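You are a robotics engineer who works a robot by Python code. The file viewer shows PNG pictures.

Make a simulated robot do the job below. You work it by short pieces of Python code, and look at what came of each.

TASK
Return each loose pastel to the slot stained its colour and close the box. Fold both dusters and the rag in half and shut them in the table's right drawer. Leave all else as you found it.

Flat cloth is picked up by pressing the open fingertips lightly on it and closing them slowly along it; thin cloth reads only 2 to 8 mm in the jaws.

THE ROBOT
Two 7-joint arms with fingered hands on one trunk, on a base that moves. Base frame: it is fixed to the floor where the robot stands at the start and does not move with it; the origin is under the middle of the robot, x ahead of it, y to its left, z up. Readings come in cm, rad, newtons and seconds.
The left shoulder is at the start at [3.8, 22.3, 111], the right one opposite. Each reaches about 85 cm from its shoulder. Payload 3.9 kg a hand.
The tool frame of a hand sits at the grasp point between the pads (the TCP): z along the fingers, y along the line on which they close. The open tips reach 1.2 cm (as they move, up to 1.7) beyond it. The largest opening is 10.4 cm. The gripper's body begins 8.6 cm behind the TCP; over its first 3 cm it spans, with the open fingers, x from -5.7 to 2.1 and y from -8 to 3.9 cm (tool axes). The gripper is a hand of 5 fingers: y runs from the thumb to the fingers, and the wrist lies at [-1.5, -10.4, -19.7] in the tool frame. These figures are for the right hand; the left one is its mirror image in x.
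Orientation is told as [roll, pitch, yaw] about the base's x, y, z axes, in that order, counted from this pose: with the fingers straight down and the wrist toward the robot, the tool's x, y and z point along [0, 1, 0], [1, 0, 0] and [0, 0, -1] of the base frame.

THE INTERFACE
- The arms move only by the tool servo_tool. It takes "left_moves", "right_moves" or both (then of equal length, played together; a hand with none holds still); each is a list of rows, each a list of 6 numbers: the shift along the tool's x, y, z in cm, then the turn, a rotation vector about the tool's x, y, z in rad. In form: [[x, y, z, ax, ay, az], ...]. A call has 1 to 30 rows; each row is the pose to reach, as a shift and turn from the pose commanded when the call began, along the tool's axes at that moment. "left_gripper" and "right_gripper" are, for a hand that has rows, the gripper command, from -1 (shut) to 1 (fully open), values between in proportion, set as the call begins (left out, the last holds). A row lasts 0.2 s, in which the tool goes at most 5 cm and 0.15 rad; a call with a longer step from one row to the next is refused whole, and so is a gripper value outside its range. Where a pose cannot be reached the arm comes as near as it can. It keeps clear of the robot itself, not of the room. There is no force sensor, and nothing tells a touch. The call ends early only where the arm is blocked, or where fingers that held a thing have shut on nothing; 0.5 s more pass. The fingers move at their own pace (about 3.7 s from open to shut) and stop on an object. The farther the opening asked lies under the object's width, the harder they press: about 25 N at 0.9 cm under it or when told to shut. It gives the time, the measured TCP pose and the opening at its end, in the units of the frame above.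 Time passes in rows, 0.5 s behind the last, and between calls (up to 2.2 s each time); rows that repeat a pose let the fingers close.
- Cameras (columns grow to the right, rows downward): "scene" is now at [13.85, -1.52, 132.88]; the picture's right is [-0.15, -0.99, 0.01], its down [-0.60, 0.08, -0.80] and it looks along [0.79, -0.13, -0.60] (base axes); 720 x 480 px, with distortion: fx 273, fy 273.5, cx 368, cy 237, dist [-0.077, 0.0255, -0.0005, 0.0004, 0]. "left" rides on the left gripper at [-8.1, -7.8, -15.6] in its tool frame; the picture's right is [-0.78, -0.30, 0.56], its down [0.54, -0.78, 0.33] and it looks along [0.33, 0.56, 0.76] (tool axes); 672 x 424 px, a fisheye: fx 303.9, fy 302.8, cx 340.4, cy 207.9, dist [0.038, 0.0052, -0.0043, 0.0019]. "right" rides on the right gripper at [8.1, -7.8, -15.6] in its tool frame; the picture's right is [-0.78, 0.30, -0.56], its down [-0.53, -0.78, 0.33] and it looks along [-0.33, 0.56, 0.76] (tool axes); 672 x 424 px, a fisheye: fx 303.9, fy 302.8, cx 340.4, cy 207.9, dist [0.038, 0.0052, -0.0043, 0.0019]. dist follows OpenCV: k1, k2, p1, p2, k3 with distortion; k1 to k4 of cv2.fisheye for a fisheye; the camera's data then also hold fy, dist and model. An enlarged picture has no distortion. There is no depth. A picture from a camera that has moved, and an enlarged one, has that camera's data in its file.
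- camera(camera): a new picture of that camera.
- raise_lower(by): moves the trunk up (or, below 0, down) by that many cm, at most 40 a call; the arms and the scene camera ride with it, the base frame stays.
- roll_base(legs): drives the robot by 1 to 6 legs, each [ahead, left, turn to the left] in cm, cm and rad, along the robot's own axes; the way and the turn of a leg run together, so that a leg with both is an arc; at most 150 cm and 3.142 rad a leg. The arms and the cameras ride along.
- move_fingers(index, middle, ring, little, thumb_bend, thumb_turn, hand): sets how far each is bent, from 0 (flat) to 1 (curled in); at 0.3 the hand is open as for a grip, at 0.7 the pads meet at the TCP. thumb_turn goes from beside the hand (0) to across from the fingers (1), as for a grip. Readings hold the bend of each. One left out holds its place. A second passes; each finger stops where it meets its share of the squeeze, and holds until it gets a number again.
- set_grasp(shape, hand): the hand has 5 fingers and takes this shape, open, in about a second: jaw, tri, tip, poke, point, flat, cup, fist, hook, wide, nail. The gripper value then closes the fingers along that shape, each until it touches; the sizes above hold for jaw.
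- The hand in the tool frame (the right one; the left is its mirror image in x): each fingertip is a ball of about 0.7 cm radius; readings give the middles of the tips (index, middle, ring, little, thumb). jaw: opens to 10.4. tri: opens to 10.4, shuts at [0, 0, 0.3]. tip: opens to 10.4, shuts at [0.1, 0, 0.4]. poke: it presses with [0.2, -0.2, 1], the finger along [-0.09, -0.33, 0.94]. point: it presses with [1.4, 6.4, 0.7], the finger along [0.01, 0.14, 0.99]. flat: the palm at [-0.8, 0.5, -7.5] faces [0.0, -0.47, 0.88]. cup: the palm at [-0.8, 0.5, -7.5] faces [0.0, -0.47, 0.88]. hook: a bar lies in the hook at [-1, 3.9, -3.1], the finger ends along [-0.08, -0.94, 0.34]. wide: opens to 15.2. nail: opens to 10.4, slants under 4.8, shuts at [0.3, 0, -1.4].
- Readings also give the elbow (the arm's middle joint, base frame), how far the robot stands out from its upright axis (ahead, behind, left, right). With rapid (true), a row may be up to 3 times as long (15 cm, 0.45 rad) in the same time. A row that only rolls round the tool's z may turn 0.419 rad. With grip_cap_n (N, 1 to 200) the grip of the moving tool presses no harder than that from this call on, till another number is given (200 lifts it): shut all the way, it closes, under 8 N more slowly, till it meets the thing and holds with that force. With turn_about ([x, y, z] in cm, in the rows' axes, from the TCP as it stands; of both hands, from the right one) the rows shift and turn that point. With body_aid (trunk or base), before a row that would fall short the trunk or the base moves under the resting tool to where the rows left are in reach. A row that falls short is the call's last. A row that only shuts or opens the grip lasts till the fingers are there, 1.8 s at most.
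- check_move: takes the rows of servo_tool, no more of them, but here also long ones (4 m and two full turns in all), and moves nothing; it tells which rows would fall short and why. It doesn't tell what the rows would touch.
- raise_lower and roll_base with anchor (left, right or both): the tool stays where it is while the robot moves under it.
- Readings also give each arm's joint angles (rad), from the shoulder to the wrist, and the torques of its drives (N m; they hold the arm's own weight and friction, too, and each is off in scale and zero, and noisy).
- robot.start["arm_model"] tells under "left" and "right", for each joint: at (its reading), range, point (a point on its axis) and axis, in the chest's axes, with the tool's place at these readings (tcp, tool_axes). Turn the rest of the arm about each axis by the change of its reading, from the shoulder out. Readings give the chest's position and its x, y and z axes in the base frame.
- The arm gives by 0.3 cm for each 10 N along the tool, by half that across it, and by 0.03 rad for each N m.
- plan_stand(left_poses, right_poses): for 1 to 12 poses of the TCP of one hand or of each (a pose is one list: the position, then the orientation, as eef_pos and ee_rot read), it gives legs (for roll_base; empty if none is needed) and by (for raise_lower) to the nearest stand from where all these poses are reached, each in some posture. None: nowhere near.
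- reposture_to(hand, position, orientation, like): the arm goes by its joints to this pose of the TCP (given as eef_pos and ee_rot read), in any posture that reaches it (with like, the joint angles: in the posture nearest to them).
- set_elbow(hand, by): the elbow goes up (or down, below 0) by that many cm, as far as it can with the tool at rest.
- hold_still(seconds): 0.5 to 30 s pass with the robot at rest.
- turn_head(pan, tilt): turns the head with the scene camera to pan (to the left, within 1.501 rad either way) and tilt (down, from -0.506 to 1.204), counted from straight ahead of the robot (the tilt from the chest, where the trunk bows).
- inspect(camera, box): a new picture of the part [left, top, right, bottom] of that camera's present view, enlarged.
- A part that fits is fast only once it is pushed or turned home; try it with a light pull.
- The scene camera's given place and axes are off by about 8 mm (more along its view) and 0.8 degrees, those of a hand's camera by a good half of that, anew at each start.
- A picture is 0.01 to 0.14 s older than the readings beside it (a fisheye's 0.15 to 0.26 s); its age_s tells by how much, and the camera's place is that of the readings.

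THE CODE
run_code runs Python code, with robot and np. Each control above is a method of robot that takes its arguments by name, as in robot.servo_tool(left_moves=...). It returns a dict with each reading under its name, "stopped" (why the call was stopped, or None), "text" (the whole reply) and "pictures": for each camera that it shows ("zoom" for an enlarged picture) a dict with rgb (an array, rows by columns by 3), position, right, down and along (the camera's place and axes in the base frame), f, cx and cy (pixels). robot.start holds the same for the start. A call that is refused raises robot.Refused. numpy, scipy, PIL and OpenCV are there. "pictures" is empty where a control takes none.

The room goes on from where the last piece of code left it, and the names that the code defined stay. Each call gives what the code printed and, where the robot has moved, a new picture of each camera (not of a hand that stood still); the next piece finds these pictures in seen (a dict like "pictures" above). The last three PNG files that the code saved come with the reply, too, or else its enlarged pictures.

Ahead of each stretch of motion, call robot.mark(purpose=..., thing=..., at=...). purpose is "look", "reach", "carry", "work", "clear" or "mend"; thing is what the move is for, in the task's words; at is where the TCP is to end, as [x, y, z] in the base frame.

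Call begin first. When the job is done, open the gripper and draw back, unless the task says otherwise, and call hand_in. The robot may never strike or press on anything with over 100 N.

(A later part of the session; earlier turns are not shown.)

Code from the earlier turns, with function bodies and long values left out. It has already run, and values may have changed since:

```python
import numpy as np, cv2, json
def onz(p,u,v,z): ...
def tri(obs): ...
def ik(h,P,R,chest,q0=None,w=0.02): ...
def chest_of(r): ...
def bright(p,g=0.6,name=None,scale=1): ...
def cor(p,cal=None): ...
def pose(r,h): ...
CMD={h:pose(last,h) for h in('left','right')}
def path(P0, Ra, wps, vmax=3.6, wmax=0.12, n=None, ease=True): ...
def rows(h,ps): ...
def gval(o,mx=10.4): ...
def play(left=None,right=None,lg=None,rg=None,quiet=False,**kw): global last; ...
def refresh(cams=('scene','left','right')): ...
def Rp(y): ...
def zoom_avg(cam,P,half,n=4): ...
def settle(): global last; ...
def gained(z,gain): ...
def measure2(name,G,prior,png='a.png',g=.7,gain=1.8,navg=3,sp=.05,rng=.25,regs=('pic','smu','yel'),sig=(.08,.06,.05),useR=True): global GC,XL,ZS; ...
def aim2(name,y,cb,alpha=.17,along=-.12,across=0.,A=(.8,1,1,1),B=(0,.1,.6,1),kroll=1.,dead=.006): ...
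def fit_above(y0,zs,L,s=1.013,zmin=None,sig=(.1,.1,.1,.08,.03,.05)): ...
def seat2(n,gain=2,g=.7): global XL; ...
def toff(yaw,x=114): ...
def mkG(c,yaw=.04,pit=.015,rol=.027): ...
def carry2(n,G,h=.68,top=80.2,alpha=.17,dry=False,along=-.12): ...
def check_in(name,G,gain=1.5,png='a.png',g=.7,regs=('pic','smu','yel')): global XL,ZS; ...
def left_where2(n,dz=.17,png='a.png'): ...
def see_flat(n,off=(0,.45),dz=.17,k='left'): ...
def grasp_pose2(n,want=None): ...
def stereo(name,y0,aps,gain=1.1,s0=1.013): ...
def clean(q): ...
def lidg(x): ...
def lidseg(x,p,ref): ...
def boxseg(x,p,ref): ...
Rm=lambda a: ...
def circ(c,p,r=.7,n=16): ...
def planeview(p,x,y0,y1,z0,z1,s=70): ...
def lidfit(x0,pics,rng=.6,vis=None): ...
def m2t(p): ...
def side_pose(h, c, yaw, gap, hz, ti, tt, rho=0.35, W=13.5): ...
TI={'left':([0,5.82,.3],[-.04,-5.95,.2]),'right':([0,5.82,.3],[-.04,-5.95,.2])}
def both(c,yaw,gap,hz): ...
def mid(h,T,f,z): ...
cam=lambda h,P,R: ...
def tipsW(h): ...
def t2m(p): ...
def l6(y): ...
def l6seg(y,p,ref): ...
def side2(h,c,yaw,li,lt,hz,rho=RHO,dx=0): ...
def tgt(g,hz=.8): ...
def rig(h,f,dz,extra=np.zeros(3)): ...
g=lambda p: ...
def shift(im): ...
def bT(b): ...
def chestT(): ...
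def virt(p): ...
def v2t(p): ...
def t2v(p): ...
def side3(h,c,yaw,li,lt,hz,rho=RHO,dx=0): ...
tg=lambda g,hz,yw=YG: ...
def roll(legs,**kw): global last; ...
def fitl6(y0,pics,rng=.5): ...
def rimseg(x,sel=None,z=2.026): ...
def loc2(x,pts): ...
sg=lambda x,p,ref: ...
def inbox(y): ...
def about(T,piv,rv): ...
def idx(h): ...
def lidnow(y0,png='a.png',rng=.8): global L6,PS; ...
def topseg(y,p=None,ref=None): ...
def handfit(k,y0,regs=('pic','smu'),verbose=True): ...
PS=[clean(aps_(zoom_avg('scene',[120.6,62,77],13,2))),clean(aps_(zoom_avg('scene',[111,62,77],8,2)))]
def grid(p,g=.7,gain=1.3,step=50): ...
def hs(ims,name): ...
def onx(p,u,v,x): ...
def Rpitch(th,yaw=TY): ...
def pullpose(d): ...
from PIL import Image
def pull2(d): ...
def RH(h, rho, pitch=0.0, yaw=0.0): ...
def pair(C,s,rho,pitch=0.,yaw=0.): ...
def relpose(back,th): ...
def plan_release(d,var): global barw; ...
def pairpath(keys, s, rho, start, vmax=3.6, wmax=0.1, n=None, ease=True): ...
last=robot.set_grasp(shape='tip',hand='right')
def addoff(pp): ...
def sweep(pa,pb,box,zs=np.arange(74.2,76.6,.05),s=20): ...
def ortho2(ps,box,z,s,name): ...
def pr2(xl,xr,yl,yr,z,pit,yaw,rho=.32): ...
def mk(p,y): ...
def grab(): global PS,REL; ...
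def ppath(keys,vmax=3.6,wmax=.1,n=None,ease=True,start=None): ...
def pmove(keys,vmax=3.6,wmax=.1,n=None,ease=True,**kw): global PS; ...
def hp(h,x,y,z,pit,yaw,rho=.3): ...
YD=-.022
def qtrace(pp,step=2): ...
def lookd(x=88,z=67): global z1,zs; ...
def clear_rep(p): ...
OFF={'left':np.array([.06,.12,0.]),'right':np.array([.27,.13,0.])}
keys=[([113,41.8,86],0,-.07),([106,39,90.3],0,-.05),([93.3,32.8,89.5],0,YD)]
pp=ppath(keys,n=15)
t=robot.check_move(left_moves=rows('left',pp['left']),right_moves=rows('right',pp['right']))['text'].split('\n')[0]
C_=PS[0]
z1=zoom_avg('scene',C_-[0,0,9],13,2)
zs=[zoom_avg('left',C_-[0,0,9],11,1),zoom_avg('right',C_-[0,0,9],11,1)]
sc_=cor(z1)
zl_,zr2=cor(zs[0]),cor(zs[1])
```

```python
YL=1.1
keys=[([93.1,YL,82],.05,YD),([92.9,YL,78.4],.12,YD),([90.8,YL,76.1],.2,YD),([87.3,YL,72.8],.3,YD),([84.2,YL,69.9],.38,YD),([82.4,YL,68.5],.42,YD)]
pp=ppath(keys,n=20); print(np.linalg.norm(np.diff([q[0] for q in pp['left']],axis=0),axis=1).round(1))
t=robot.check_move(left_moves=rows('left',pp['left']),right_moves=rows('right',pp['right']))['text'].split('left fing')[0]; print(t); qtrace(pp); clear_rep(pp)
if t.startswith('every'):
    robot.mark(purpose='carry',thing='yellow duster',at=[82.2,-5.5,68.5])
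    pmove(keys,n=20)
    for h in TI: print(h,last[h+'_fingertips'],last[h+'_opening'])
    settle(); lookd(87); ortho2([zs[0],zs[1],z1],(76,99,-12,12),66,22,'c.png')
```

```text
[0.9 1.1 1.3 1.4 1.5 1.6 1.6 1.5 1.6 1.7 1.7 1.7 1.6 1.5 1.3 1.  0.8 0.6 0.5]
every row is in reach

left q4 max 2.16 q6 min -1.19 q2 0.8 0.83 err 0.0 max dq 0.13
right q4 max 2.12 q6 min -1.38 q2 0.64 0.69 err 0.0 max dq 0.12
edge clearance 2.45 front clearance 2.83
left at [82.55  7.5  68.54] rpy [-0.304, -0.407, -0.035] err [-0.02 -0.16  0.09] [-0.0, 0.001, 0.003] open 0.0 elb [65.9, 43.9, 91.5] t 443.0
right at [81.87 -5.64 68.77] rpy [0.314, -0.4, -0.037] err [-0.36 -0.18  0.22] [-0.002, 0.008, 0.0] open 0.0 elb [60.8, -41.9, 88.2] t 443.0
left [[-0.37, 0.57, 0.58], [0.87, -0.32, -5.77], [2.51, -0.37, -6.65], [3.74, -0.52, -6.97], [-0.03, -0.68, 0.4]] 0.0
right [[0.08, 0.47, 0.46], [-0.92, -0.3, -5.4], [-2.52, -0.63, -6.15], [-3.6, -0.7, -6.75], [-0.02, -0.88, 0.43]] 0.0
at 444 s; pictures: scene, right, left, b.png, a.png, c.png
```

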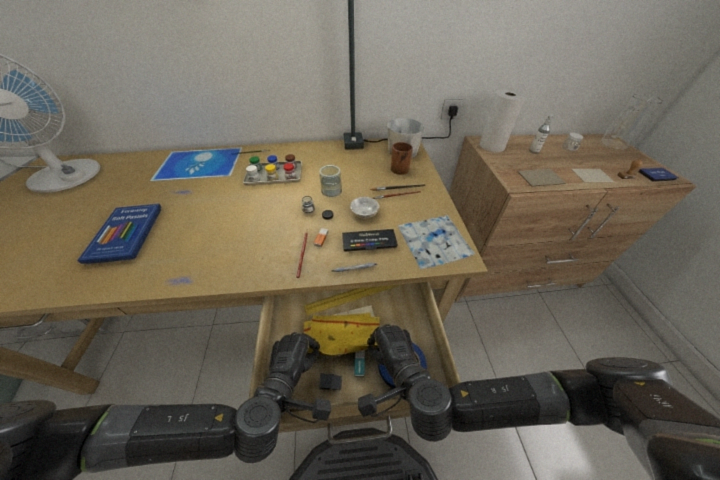

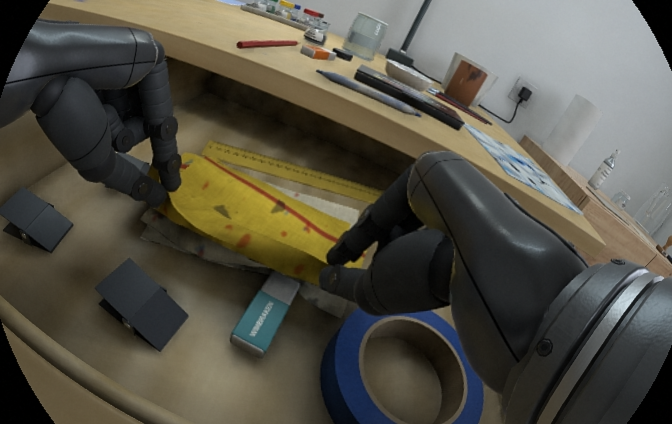

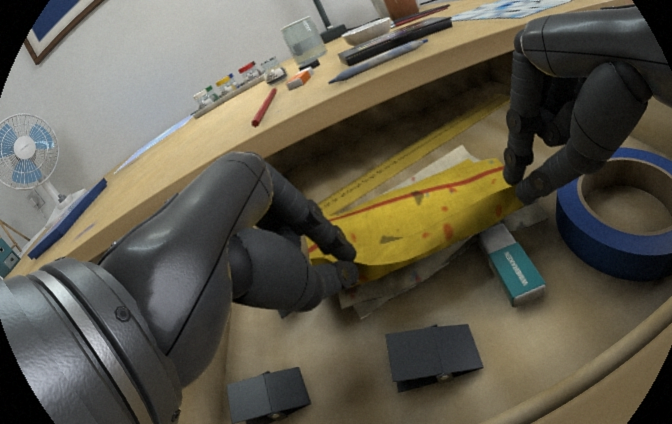

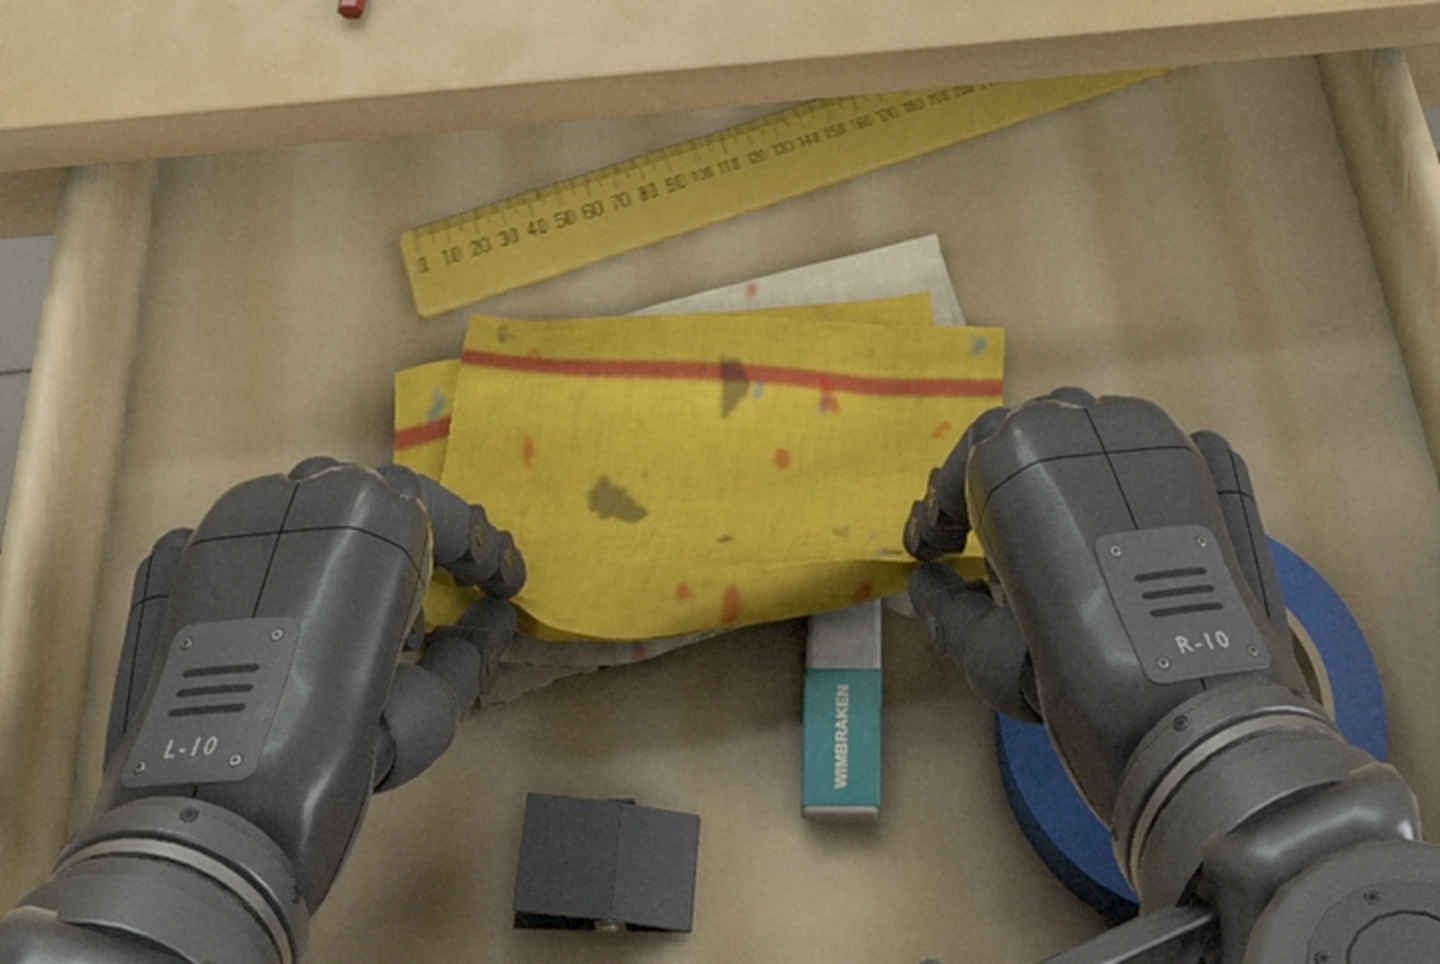

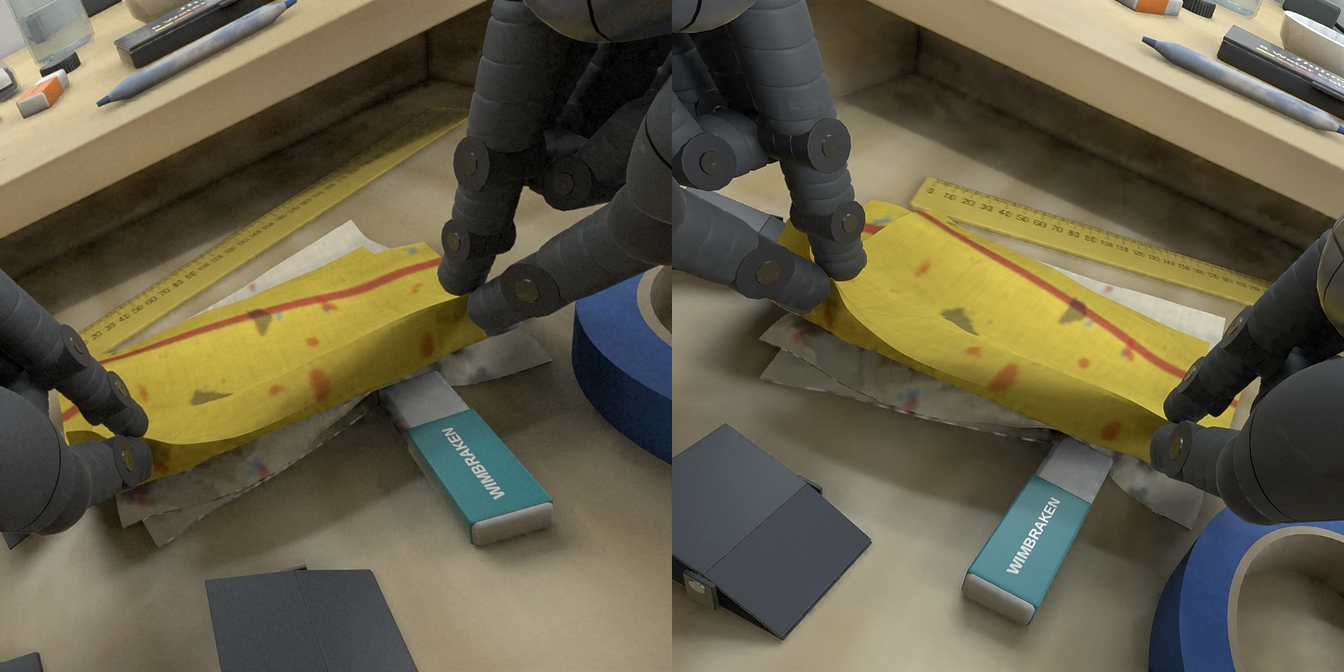

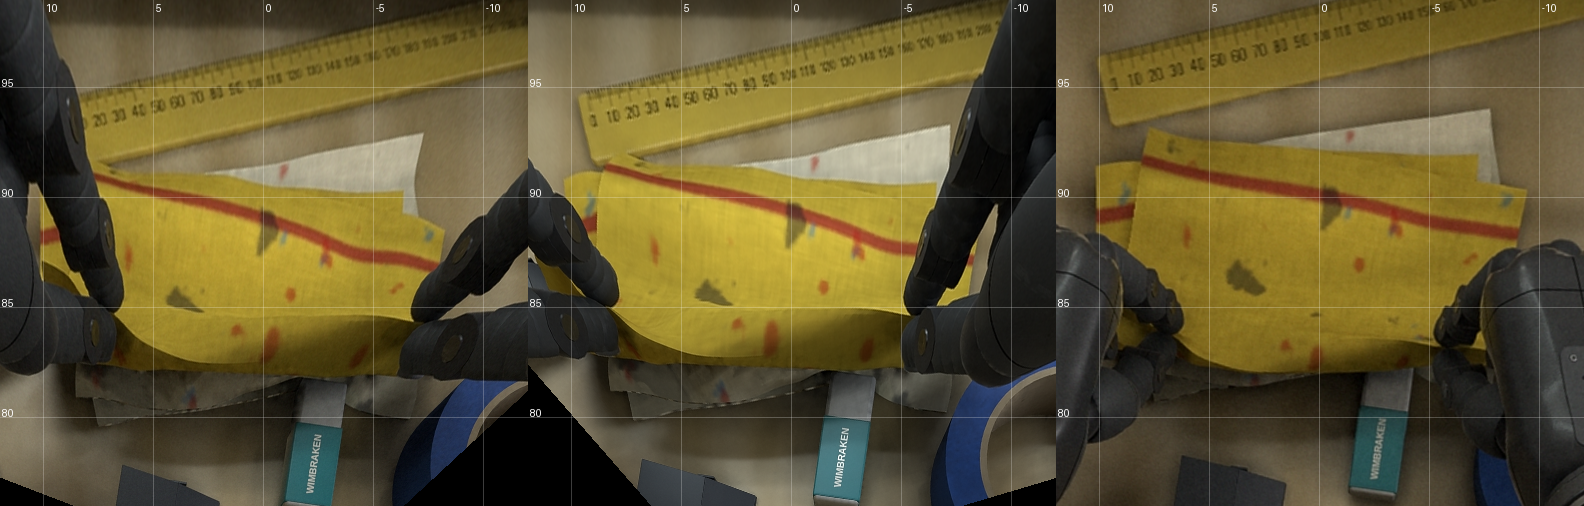

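```python
RC=np.array([107.2,-27.8,0]); RY=.155
H_={h:(P+OFF[h],R) for h,(P,R) in pair(RC+[0,0,79.8],12.4,.33,0,RY).items()}
def relpath(H_):
    pp={}
    for h in TI:
        P0,R0=CMD[h]; up=(P0+[-.6,0,3.5],R0); mid=(np.array([88.,P0[1]*.7+H_[h][0][1]*.3,80.]),RH(h,.32,.2,.03)); m2=(np.array([98.,P0[1]*.25+H_[h][0][1]*.75,82.]),RH(h,.33,.05,.12))
        pp[h]=[CMD[h]]*3+path(P0,R0,[up,mid,m2,H_[h]],n=20)
    return pp
pp=relpath(H_)
print(robot.check_move(left_moves=rows('left',pp['left']+[(H_['left'][0]-[0,0,4],H_['left'][1])]),right_moves=rows('right',pp['right']+[(H_['right'][0]-[0,0,4],H_['right'][1])]))['text'].split('left fing')[0])
for h in TI:
    q=np.array(last[h+'_joint angles'])
    for P,R in pp[h]+[(H_[h][0]-[0,0,4],H_[h][1])]: q,e,el=ik(h,P,R,chest_of(last),q)
    print(h,q.round(2),e,el)
print(np.linalg.norm(np.diff([q[0] for q in pp['right']],axis=0),axis=1).round(1))
```

```text
every row is in reach

left [ 1.22 -0.34 -1.34  0.63  0.45 -0.97  1.48] 0.0 [77.18  8.77 98.67]
right [ 1.24  0.78 -1.34  0.95  1.81 -0.72 -0.17] 0.0 [ 69.97 -44.48 101.41]
[0.  0.  0.8 1.1 1.3 1.5 2.1 2.9 3.4 3.4 3.  3.3 3.5 3.4 3.1 2.8 2.6 2.3 2.1 1.7 1.4 1. ]
at 444 s; pictures: scene
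```

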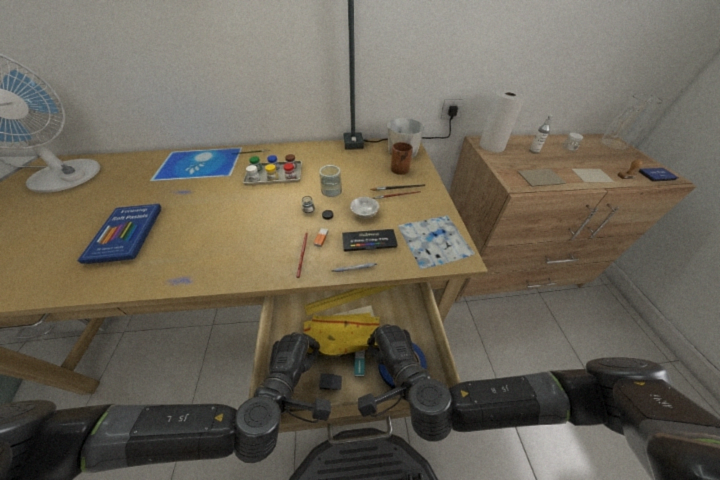

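```python
robot.mark(purpose='clear',thing='yellow duster',at=[90,-11,82])
M_={h:(P+OFF[h],R) for h,(P,R) in pair([89.5,-5,82],12.8,.33,.12,.04).items()}
pp={h:[CMD[h]]*3+path(*CMD[h],[(CMD[h][0]+[-.7,0,3.8],CMD[h][1]),M_[h]],n=9) for h in TI}
play(left=pp['left'],right=pp['right'],lg=gval(2.9),rg=gval(2.9))
settle(); lookd(87); ortho2([zs[0],zs[1],z1],(76,99,-12,12),66,22,'c.png')
```

```text
left at [89.27  1.46 82.05] rpy [-0.33, -0.117, 0.045] err [-0.03 -0.05  0.05] [-0.0, 0.003, 0.005] open 3.03 elb [75.0, 38.9, 96.7] t 447.7
right at [ 89.77 -11.46  82.11] rpy [0.33, -0.11, 0.037] err [-0.26 -0.2   0.11] [-0.0, 0.01, -0.003] open 2.96 elb [65.7, -47.5, 100.0] t 447.7
at 448 s; pictures: scene, right, left, b.png, a.png, c.png
```

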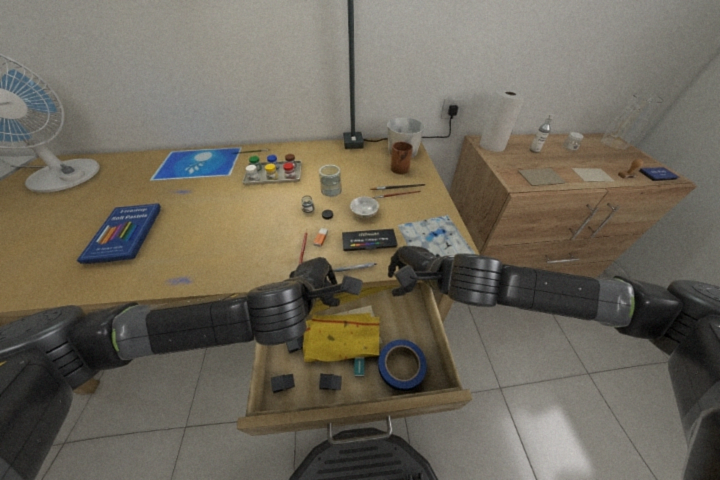

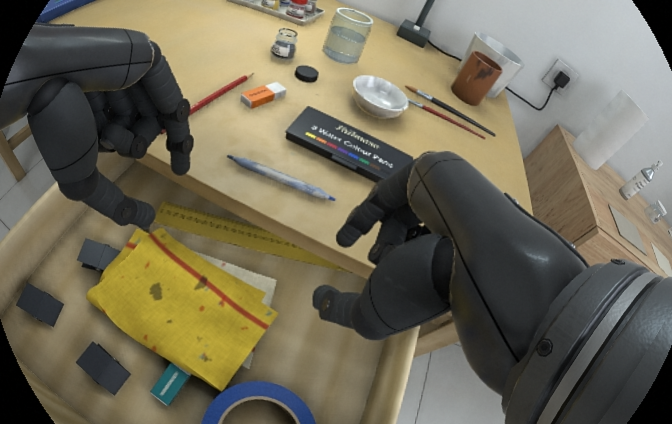

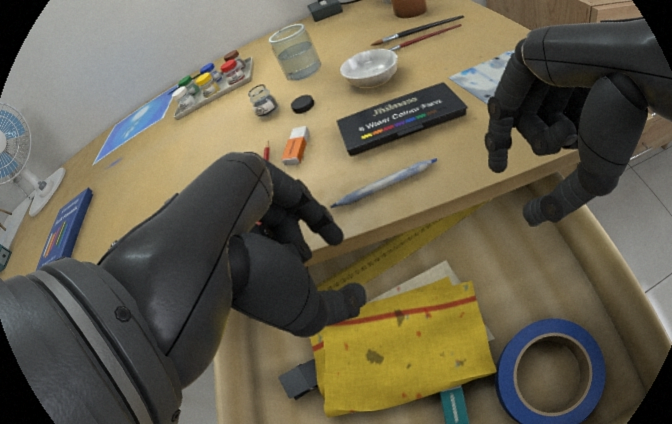

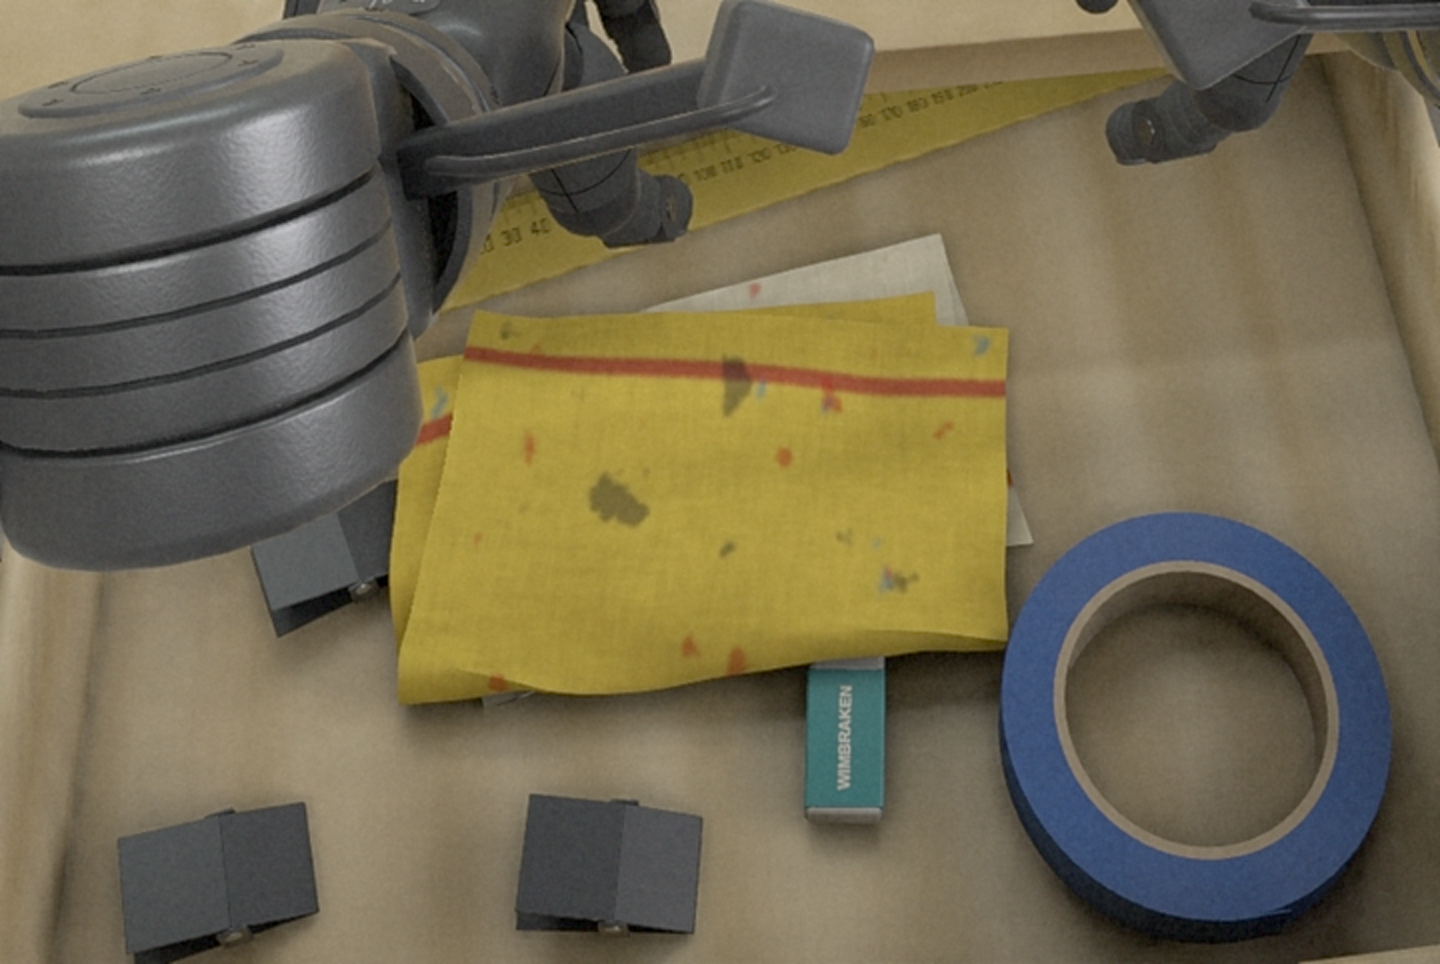

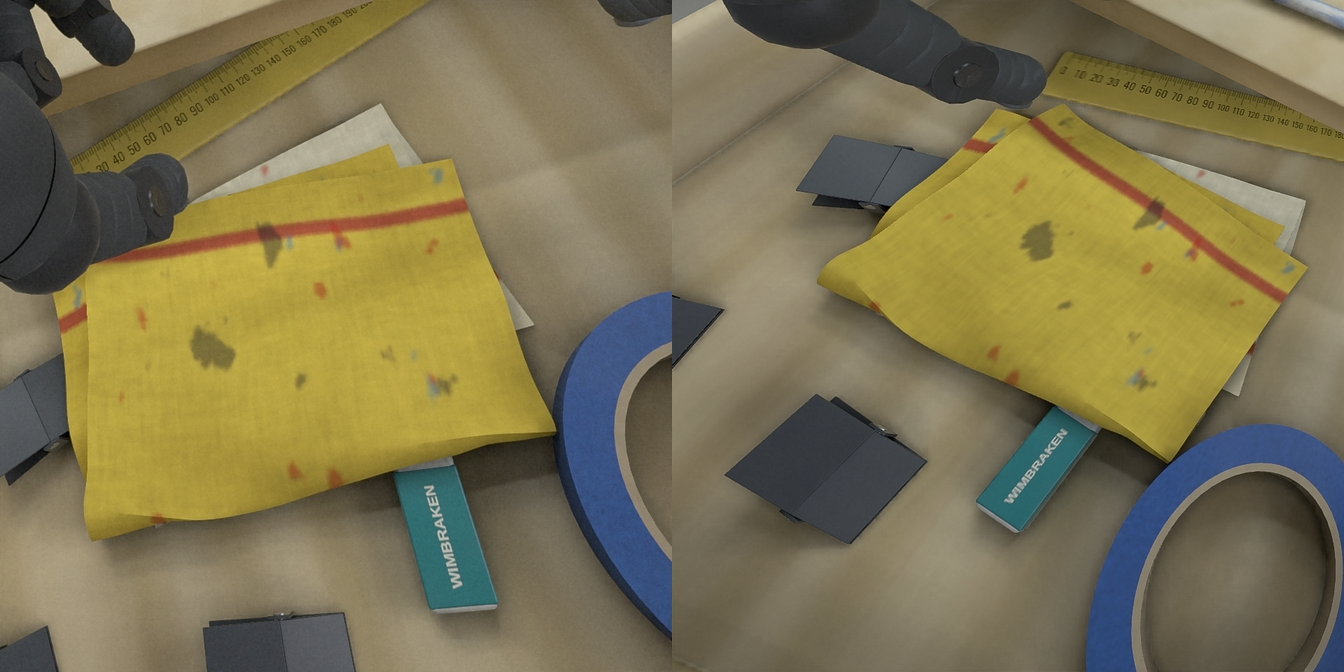

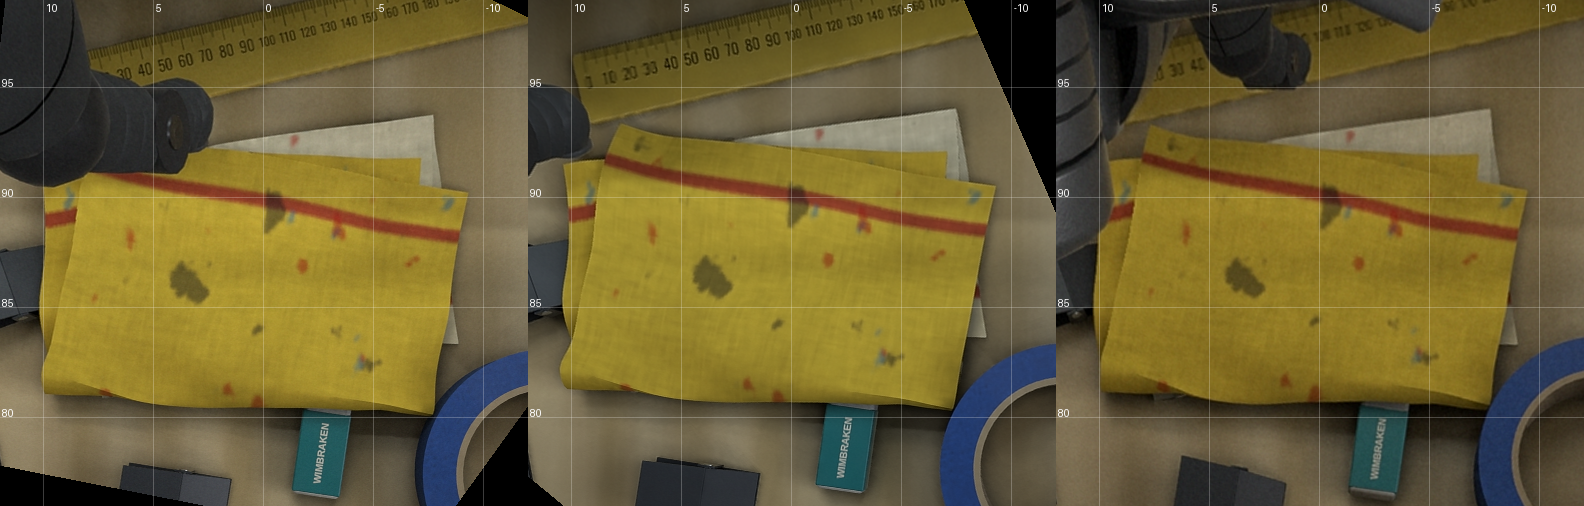

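```python
robot.mark(purpose='reach',thing='rag',at=[108,-34,79.8])
roll([[.3,-11,0]])
RC=np.array([107.1,-27.8,0]); RY=.155
H_={h:(P+OFF[h],R) for h,(P,R) in pair(RC+[0,0,79.8],12.4,.33,0,RY).items()}
pp={h:path(*CMD[h],[H_[h]],n=9) for h in TI}
t=robot.check_move(left_moves=rows('left',pp['left']+[(H_['left'][0]-[0,0,4],H_['left'][1])]),right_moves=rows('right',pp['right']+[(H_['right'][0]-[0,0,4],H_['right'][1])]))['text'].split('\n')[0]; print(t)
if t.startswith('every'):
    play(left=pp['left'],right=pp['right'])
    settle(); refresh()
    for h in TI: print(h,last[h+'_fingertips'],np.round(tipsW(h)[[0,4]],2).tolist())
    rl=zoom_avg('left',[107,-27.8,75.3],12,2); rr=zoom_avg('right',[107,-27.8,75.3],12,2)
    ortho2([rl,rr],(94,120,-41,-14),75.2,28,'c.png')
```

```text
left [89.07 -9.5  82.04] err [-0.05 -0.09  0.04]
right [ 89.63 -22.38  82.09] err [-0.25 -0.2   0.09]
base [45.57, -10.47, -0.044] chest [45.38, -10.55, 111.39] t 449.9 None
every row is in reach
left at [106.15 -21.52  79.83] rpy [-0.333, 0.007, 0.157] err [-0.05  0.03  0.03] [-0.004, 0.006, 0.002] open 3.03 elb [80.3, 11.5, 98.1] t 452.2
right at [107.98 -34.    79.74] rpy [0.332, 0.01, 0.15] err [-0.35 -0.2  -0.06] [0.0, 0.01, -0.005] open 2.96 elb [71.2, -54.9, 102.9] t 452.2
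left [[0.0, 2.17, 0.39], [0.9, -0.22, -4.71], [2.53, -0.66, -5.46], [3.65, -0.79, -6.14], [0.01, -2.3, 0.33]] [[108.32, -21.33, 79.41], [103.9, -22.0, 79.49]]
right [[0.0, 2.2, 0.37], [-0.74, -0.33, -4.73], [-2.48, -0.7, -5.61], [-3.63, -0.89, -6.2], [-0.05, -2.34, 0.21]] [[110.14, -33.55, 79.32], [105.67, -34.31, 79.5]]
at 453 s; pictures: scene, right, left, c.png
```

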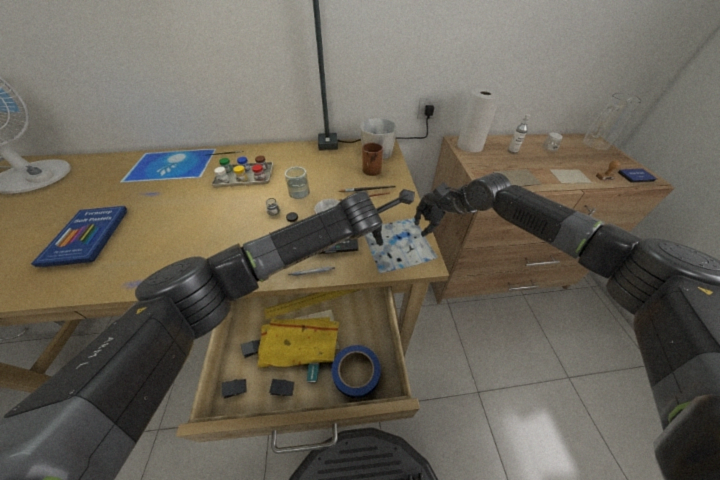

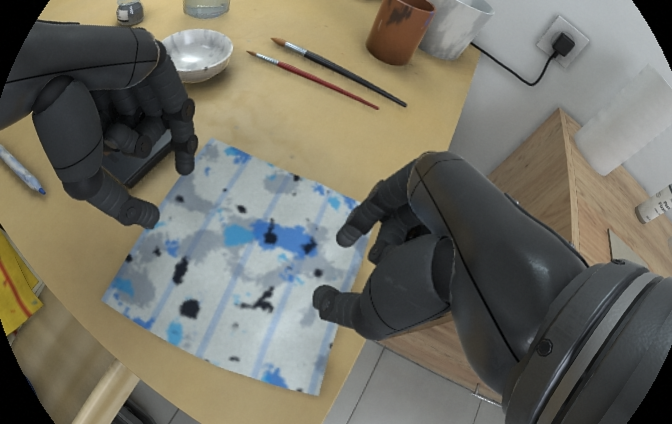

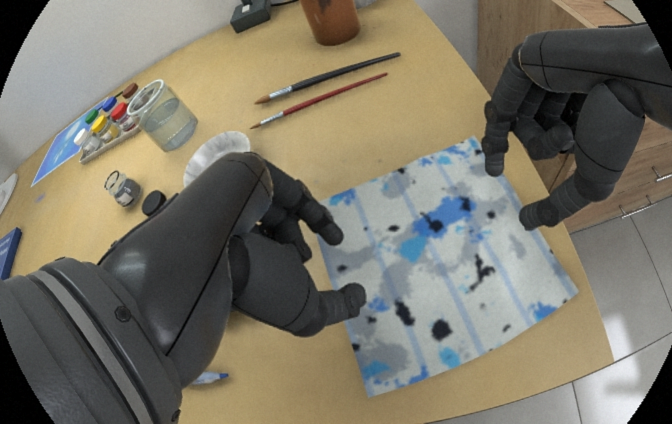

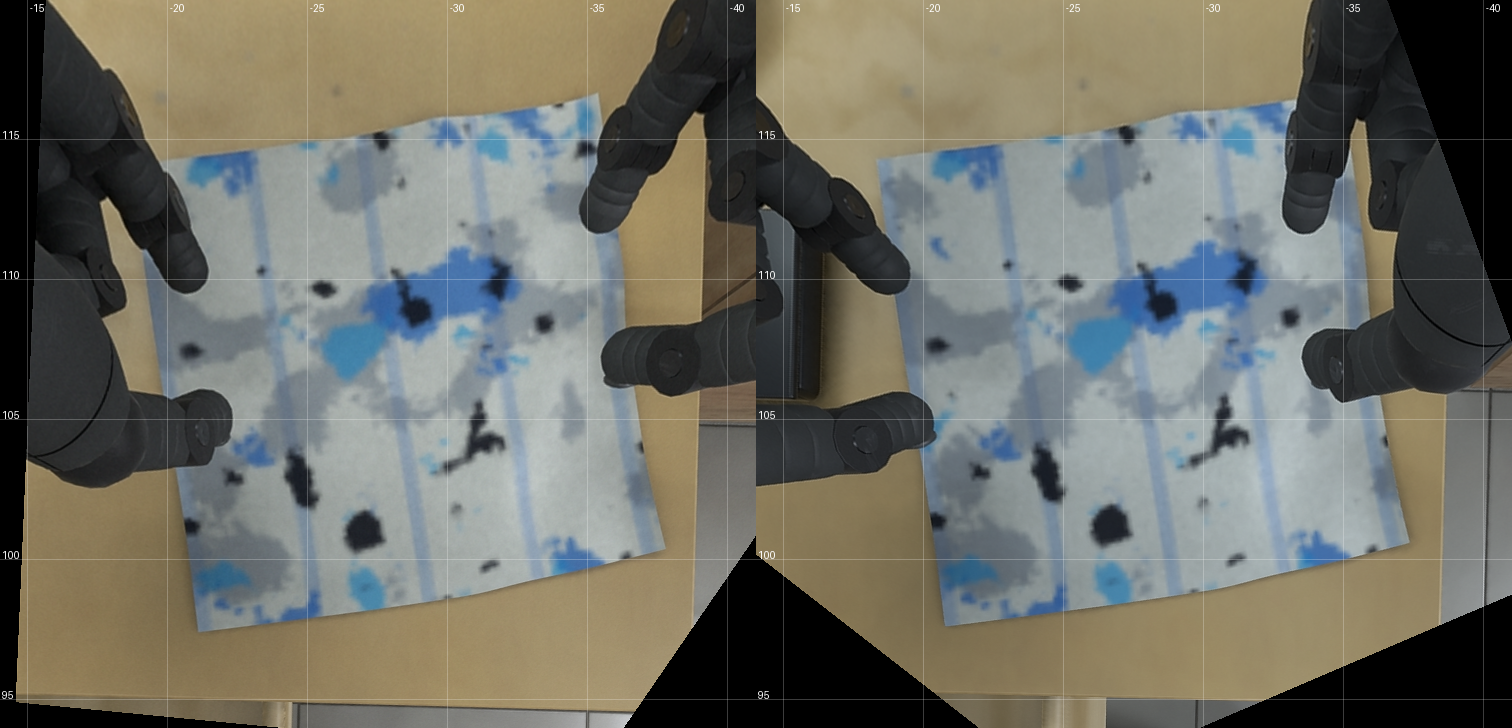

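```python
OFF={'left':np.array([.05,-.03,0.]),'right':np.array([.35,.2,0.])}
A_={'left':hp('left',106.2,-21.8,75.88,-.012,.16,.33),'right':hp('right',108.2,-34.15,75.97,-.008,.16,.33)}
pp={h:path(*CMD[h],[A_[h]],n=5) for h in TI}
play(left=pp['left'],right=pp['right'])
for h in TI: print(h,last[h+'_fingertips'],np.round(tipsW(h)[[0,4]],2).tolist())
fz={'left':.03,'right':-.06}; ez={h:pose(last,h)[0][2]-A_[h][0][2]-fz[h] for h in TI}; print(ez)
A2={h:(A_[h][0]+[0,0,np.clip(ez[h]-.28,-.3,.3)],A_[h][1]) for h in TI}
play(left=[A2['left']]*2,right=[A2['right']]*2,lg=-1,rg=-1,grip_cap_n=7.5)
for h in TI: print(h,last[h+'_fingertips'],np.round(tipsW(h)[[0,4]],2).tolist())
refresh()
zs=[zoom_avg('left',A_['right'][0],4,1),zoom_avg('right',A_['left'][0],4,1)]
hs([bright(z,.8) for z in zs],'a.png')
z1=zoom_avg('scene',[107,-28,76],10,2)
Image.fromarray(bright(z1,.7,scale=2)).save('b.png')
c1=zoom_avg('left',[107,-27.8,75.3],12,1); c2=zoom_avg('right',[107,-27.8,75.3],12,1)
ortho2([c1,c2],(94,120,-41,-14),75.2,28,'c.png')
```

```text
left at [106.29 -21.75  76.24] rpy [-0.328, 0.012, 0.166] err [0.04 0.08 0.36] [0.002, 0.0, 0.006] open 3.09 elb [79.7, 10.5, 96.9] t 454.2
right at [108.3  -34.14  76.2 ] rpy [0.333, 0.016, 0.157] err [-0.25 -0.19  0.23] [0.002, 0.008, -0.003] open 2.99 elb [71.6, -53.7, 101.0] t 454.2
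left [[0.0, 2.17, 0.39], [0.9, -0.22, -4.71], [2.53, -0.66, -5.46], [3.65, -0.79, -6.14], [0.01, -2.3, 0.33]] [[108.45, -21.52, 75.84], [104.03, -22.23, 75.95]]
right [[0.0, 2.11, 0.39], [-0.74, -0.33, -4.73], [-2.48, -0.7, -5.61], [-3.63, -0.89, -6.2], [-0.05, -2.34, 0.21]] [[110.36, -33.69, 75.8], [105.98, -34.49, 76.02]]
{'left': np.float64(0.3299999999999994), 'right': np.float64(0.290000000000004)}
left at [106.22 -21.88  76.32] rpy [-0.33, 0.018, 0.164] err [-0.03 -0.05  0.39] [-0.001, 0.006, 0.004] open 0.0 elb [79.7, 10.4, 96.9] t 457.0
right at [108.25 -34.19  76.27] rpy [0.333, 0.019, 0.157] err [-0.3  -0.24  0.29] [0.001, 0.011, -0.003] open 0.0 elb [71.7, -53.7, 101.1] t 457.0
left [[-0.16, 0.39, 0.37], [0.95, -0.29, -5.41], [2.51, -0.66, -6.2], [3.57, -0.76, -6.7], [0.0, -0.94, 0.41]] [[106.64, -22.08, 76.01], [105.31, -22.17, 75.95]]
right [[0.15, 0.35, 0.39], [-0.87, -0.29, -5.77], [-2.53, -0.48, -6.47], [-3.6, -0.73, -7.05], [0.08, -1.0, 0.38]] [[108.55, -33.87, 75.94], [107.22, -34.15, 75.96]]
at 457 s; pictures: scene, right, left, a.png, b.png, c.png
```

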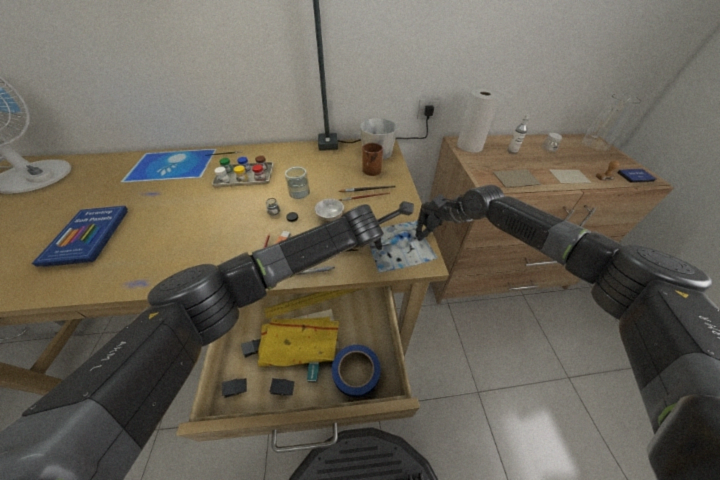

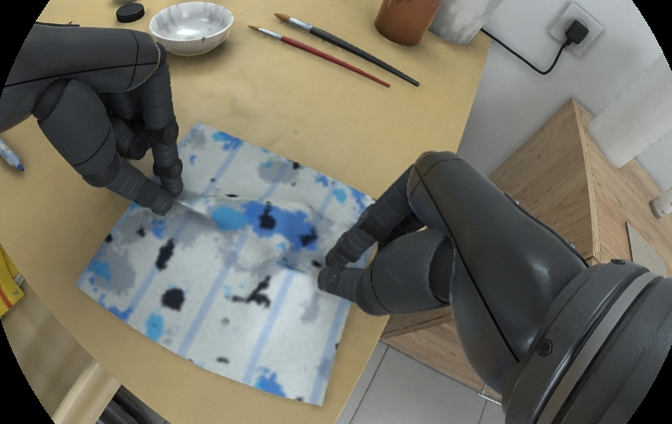

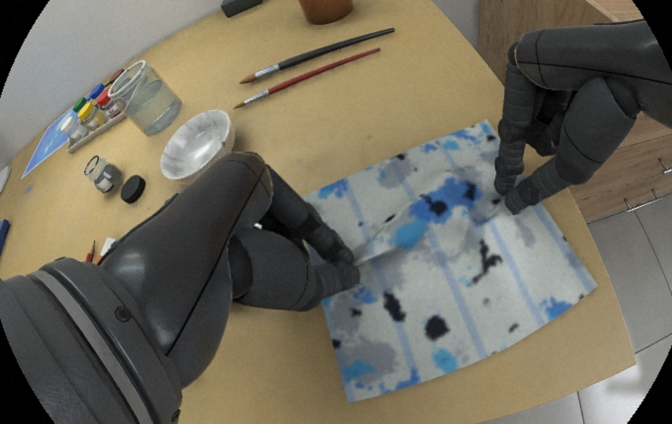

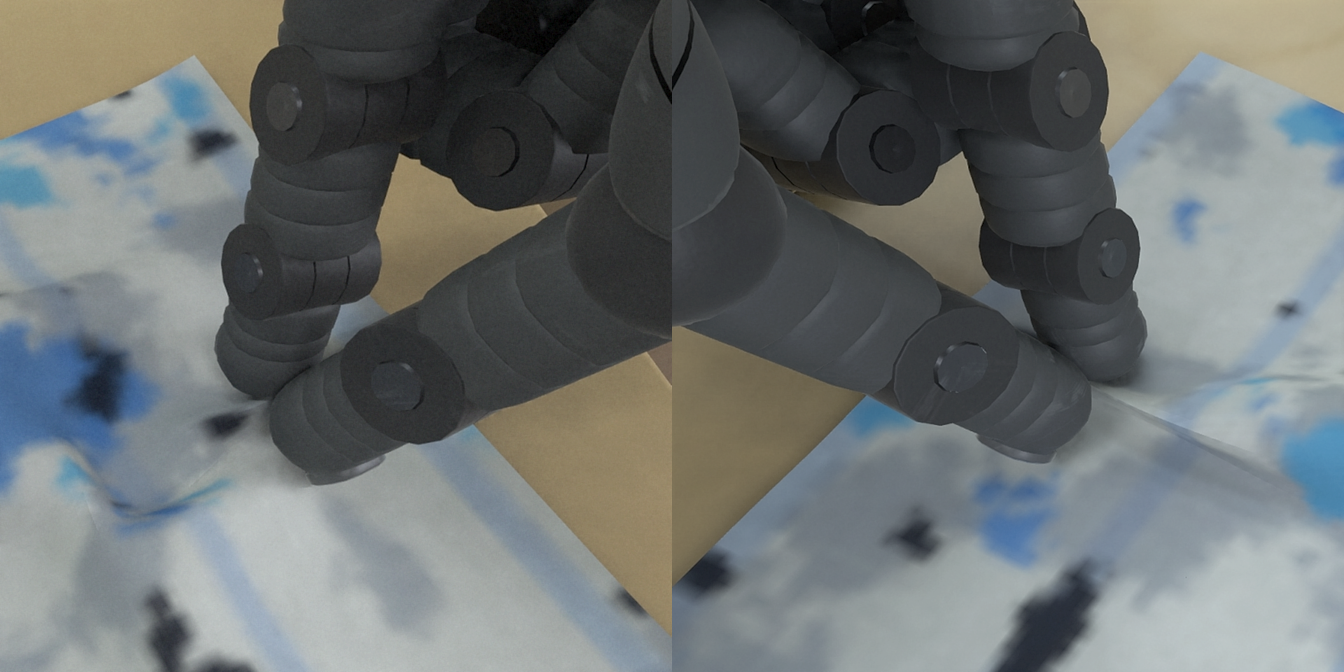

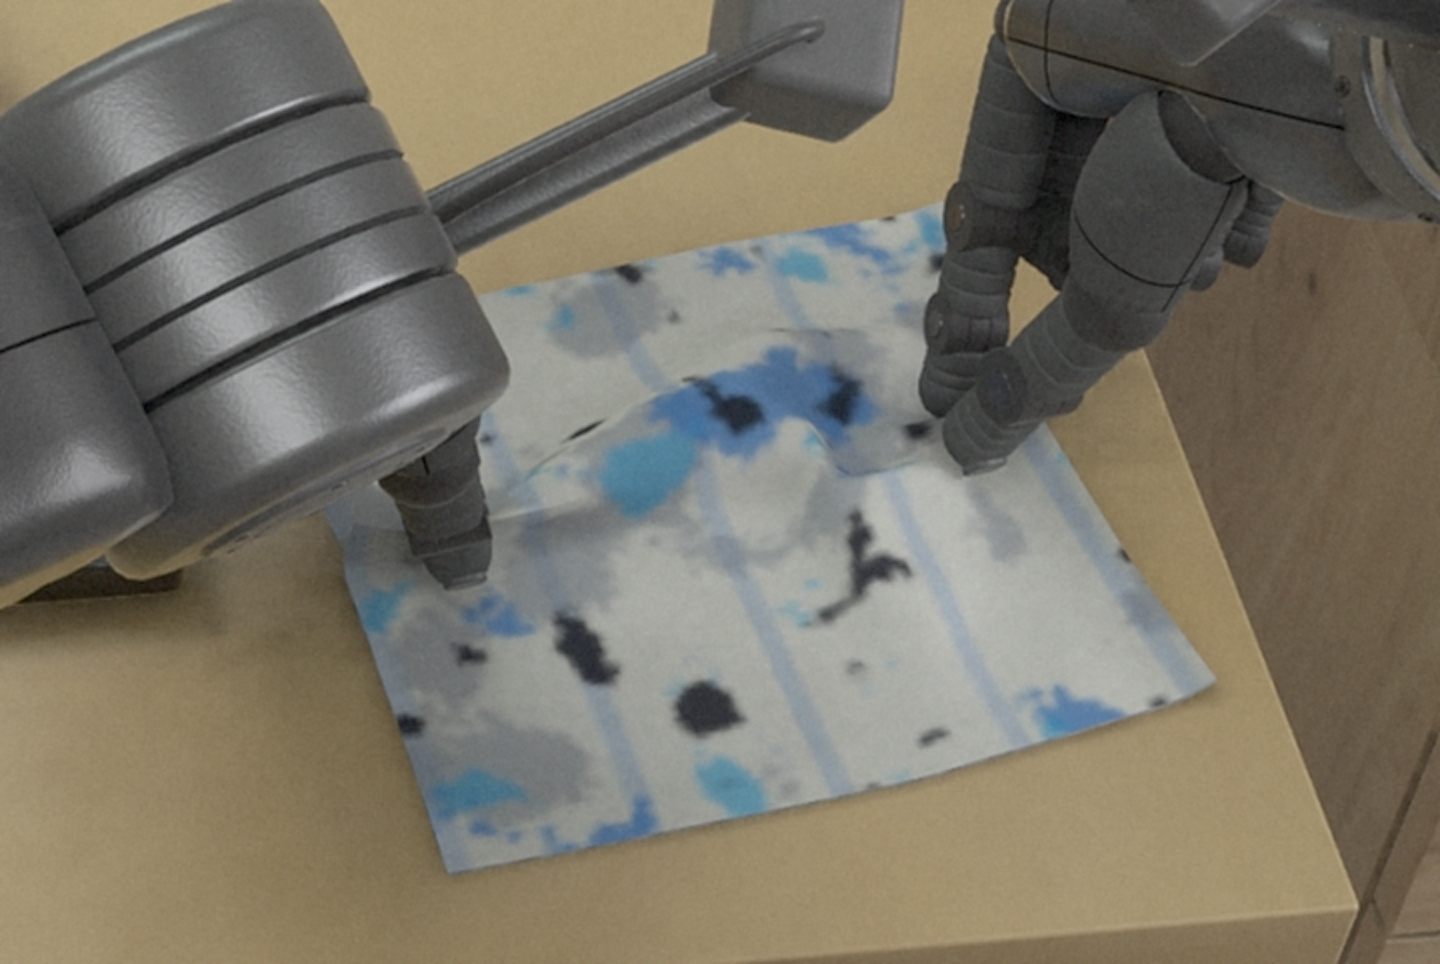

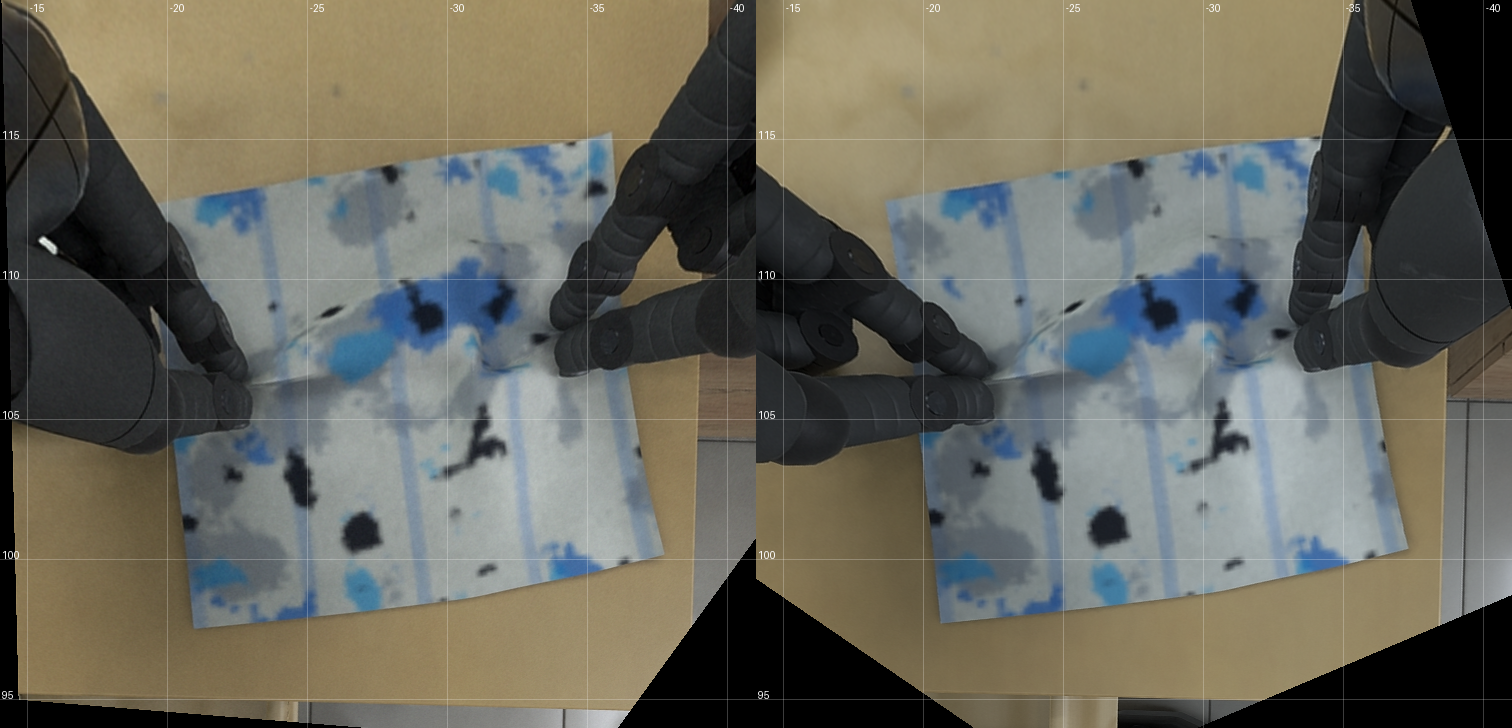

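```python
grab()
robot.mark(purpose='work',thing='rag',at=[108.3,-34.1,78.8])
pmove([(PS[0]+[0,0,2.9],0,PS[2])],n=4)
for h in TI: print(h,last[h+'_fingertips'],last[h+'_opening'])
settle(); refresh()
z1=zoom_avg('scene',[107,-28,77],10,2)
Image.fromarray(bright(z1,.7,scale=2)).save('b.png')
zs=[zoom_avg('left',CMD['right'][0],4,1),zoom_avg('right',CMD['left'][0],4,1)]
hs([bright(z,.8) for z in zs],'a.png')
c1=zoom_avg('left',[107,-27.8,75.3],12,1); c2=zoom_avg('right',[107,-27.8,75.3],12,1)
ortho2([c1,c2],(94,120,-41,-14),75.2,28,'c.png')
```

```text
pair [107.4  -27.89  75.95] 0.18753896332066558 12.336405473232462
left at [106.3  -21.81  78.85] rpy [-0.326, 0.017, 0.166] err [0.05 0.02 0.02] [0.003, 0.006, 0.006] open 0.0 elb [80.2, 10.9, 97.8] t 458.4
right at [108.2  -34.15  78.81] rpy [0.332, 0.021, 0.157] err [-0.35 -0.2  -0.07] [-0.0, 0.013, -0.003] open 0.0 elb [71.5, -54.4, 102.2] t 458.4
left [[-0.06, 0.53, 0.54], [0.88, -0.26, -5.49], [2.54, -0.68, -6.17], [3.7, -0.72, -6.78], [-0.03, -0.85, 0.42]] 0.0
right [[0.29, 0.45, 0.42], [-0.78, -0.32, -5.42], [-2.48, -0.55, -6.21], [-3.6, -0.72, -6.76], [-0.03, -0.89, 0.48]] 0.0
at 459 s; pictures: scene, right, left, b.png, a.png, c.png
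```

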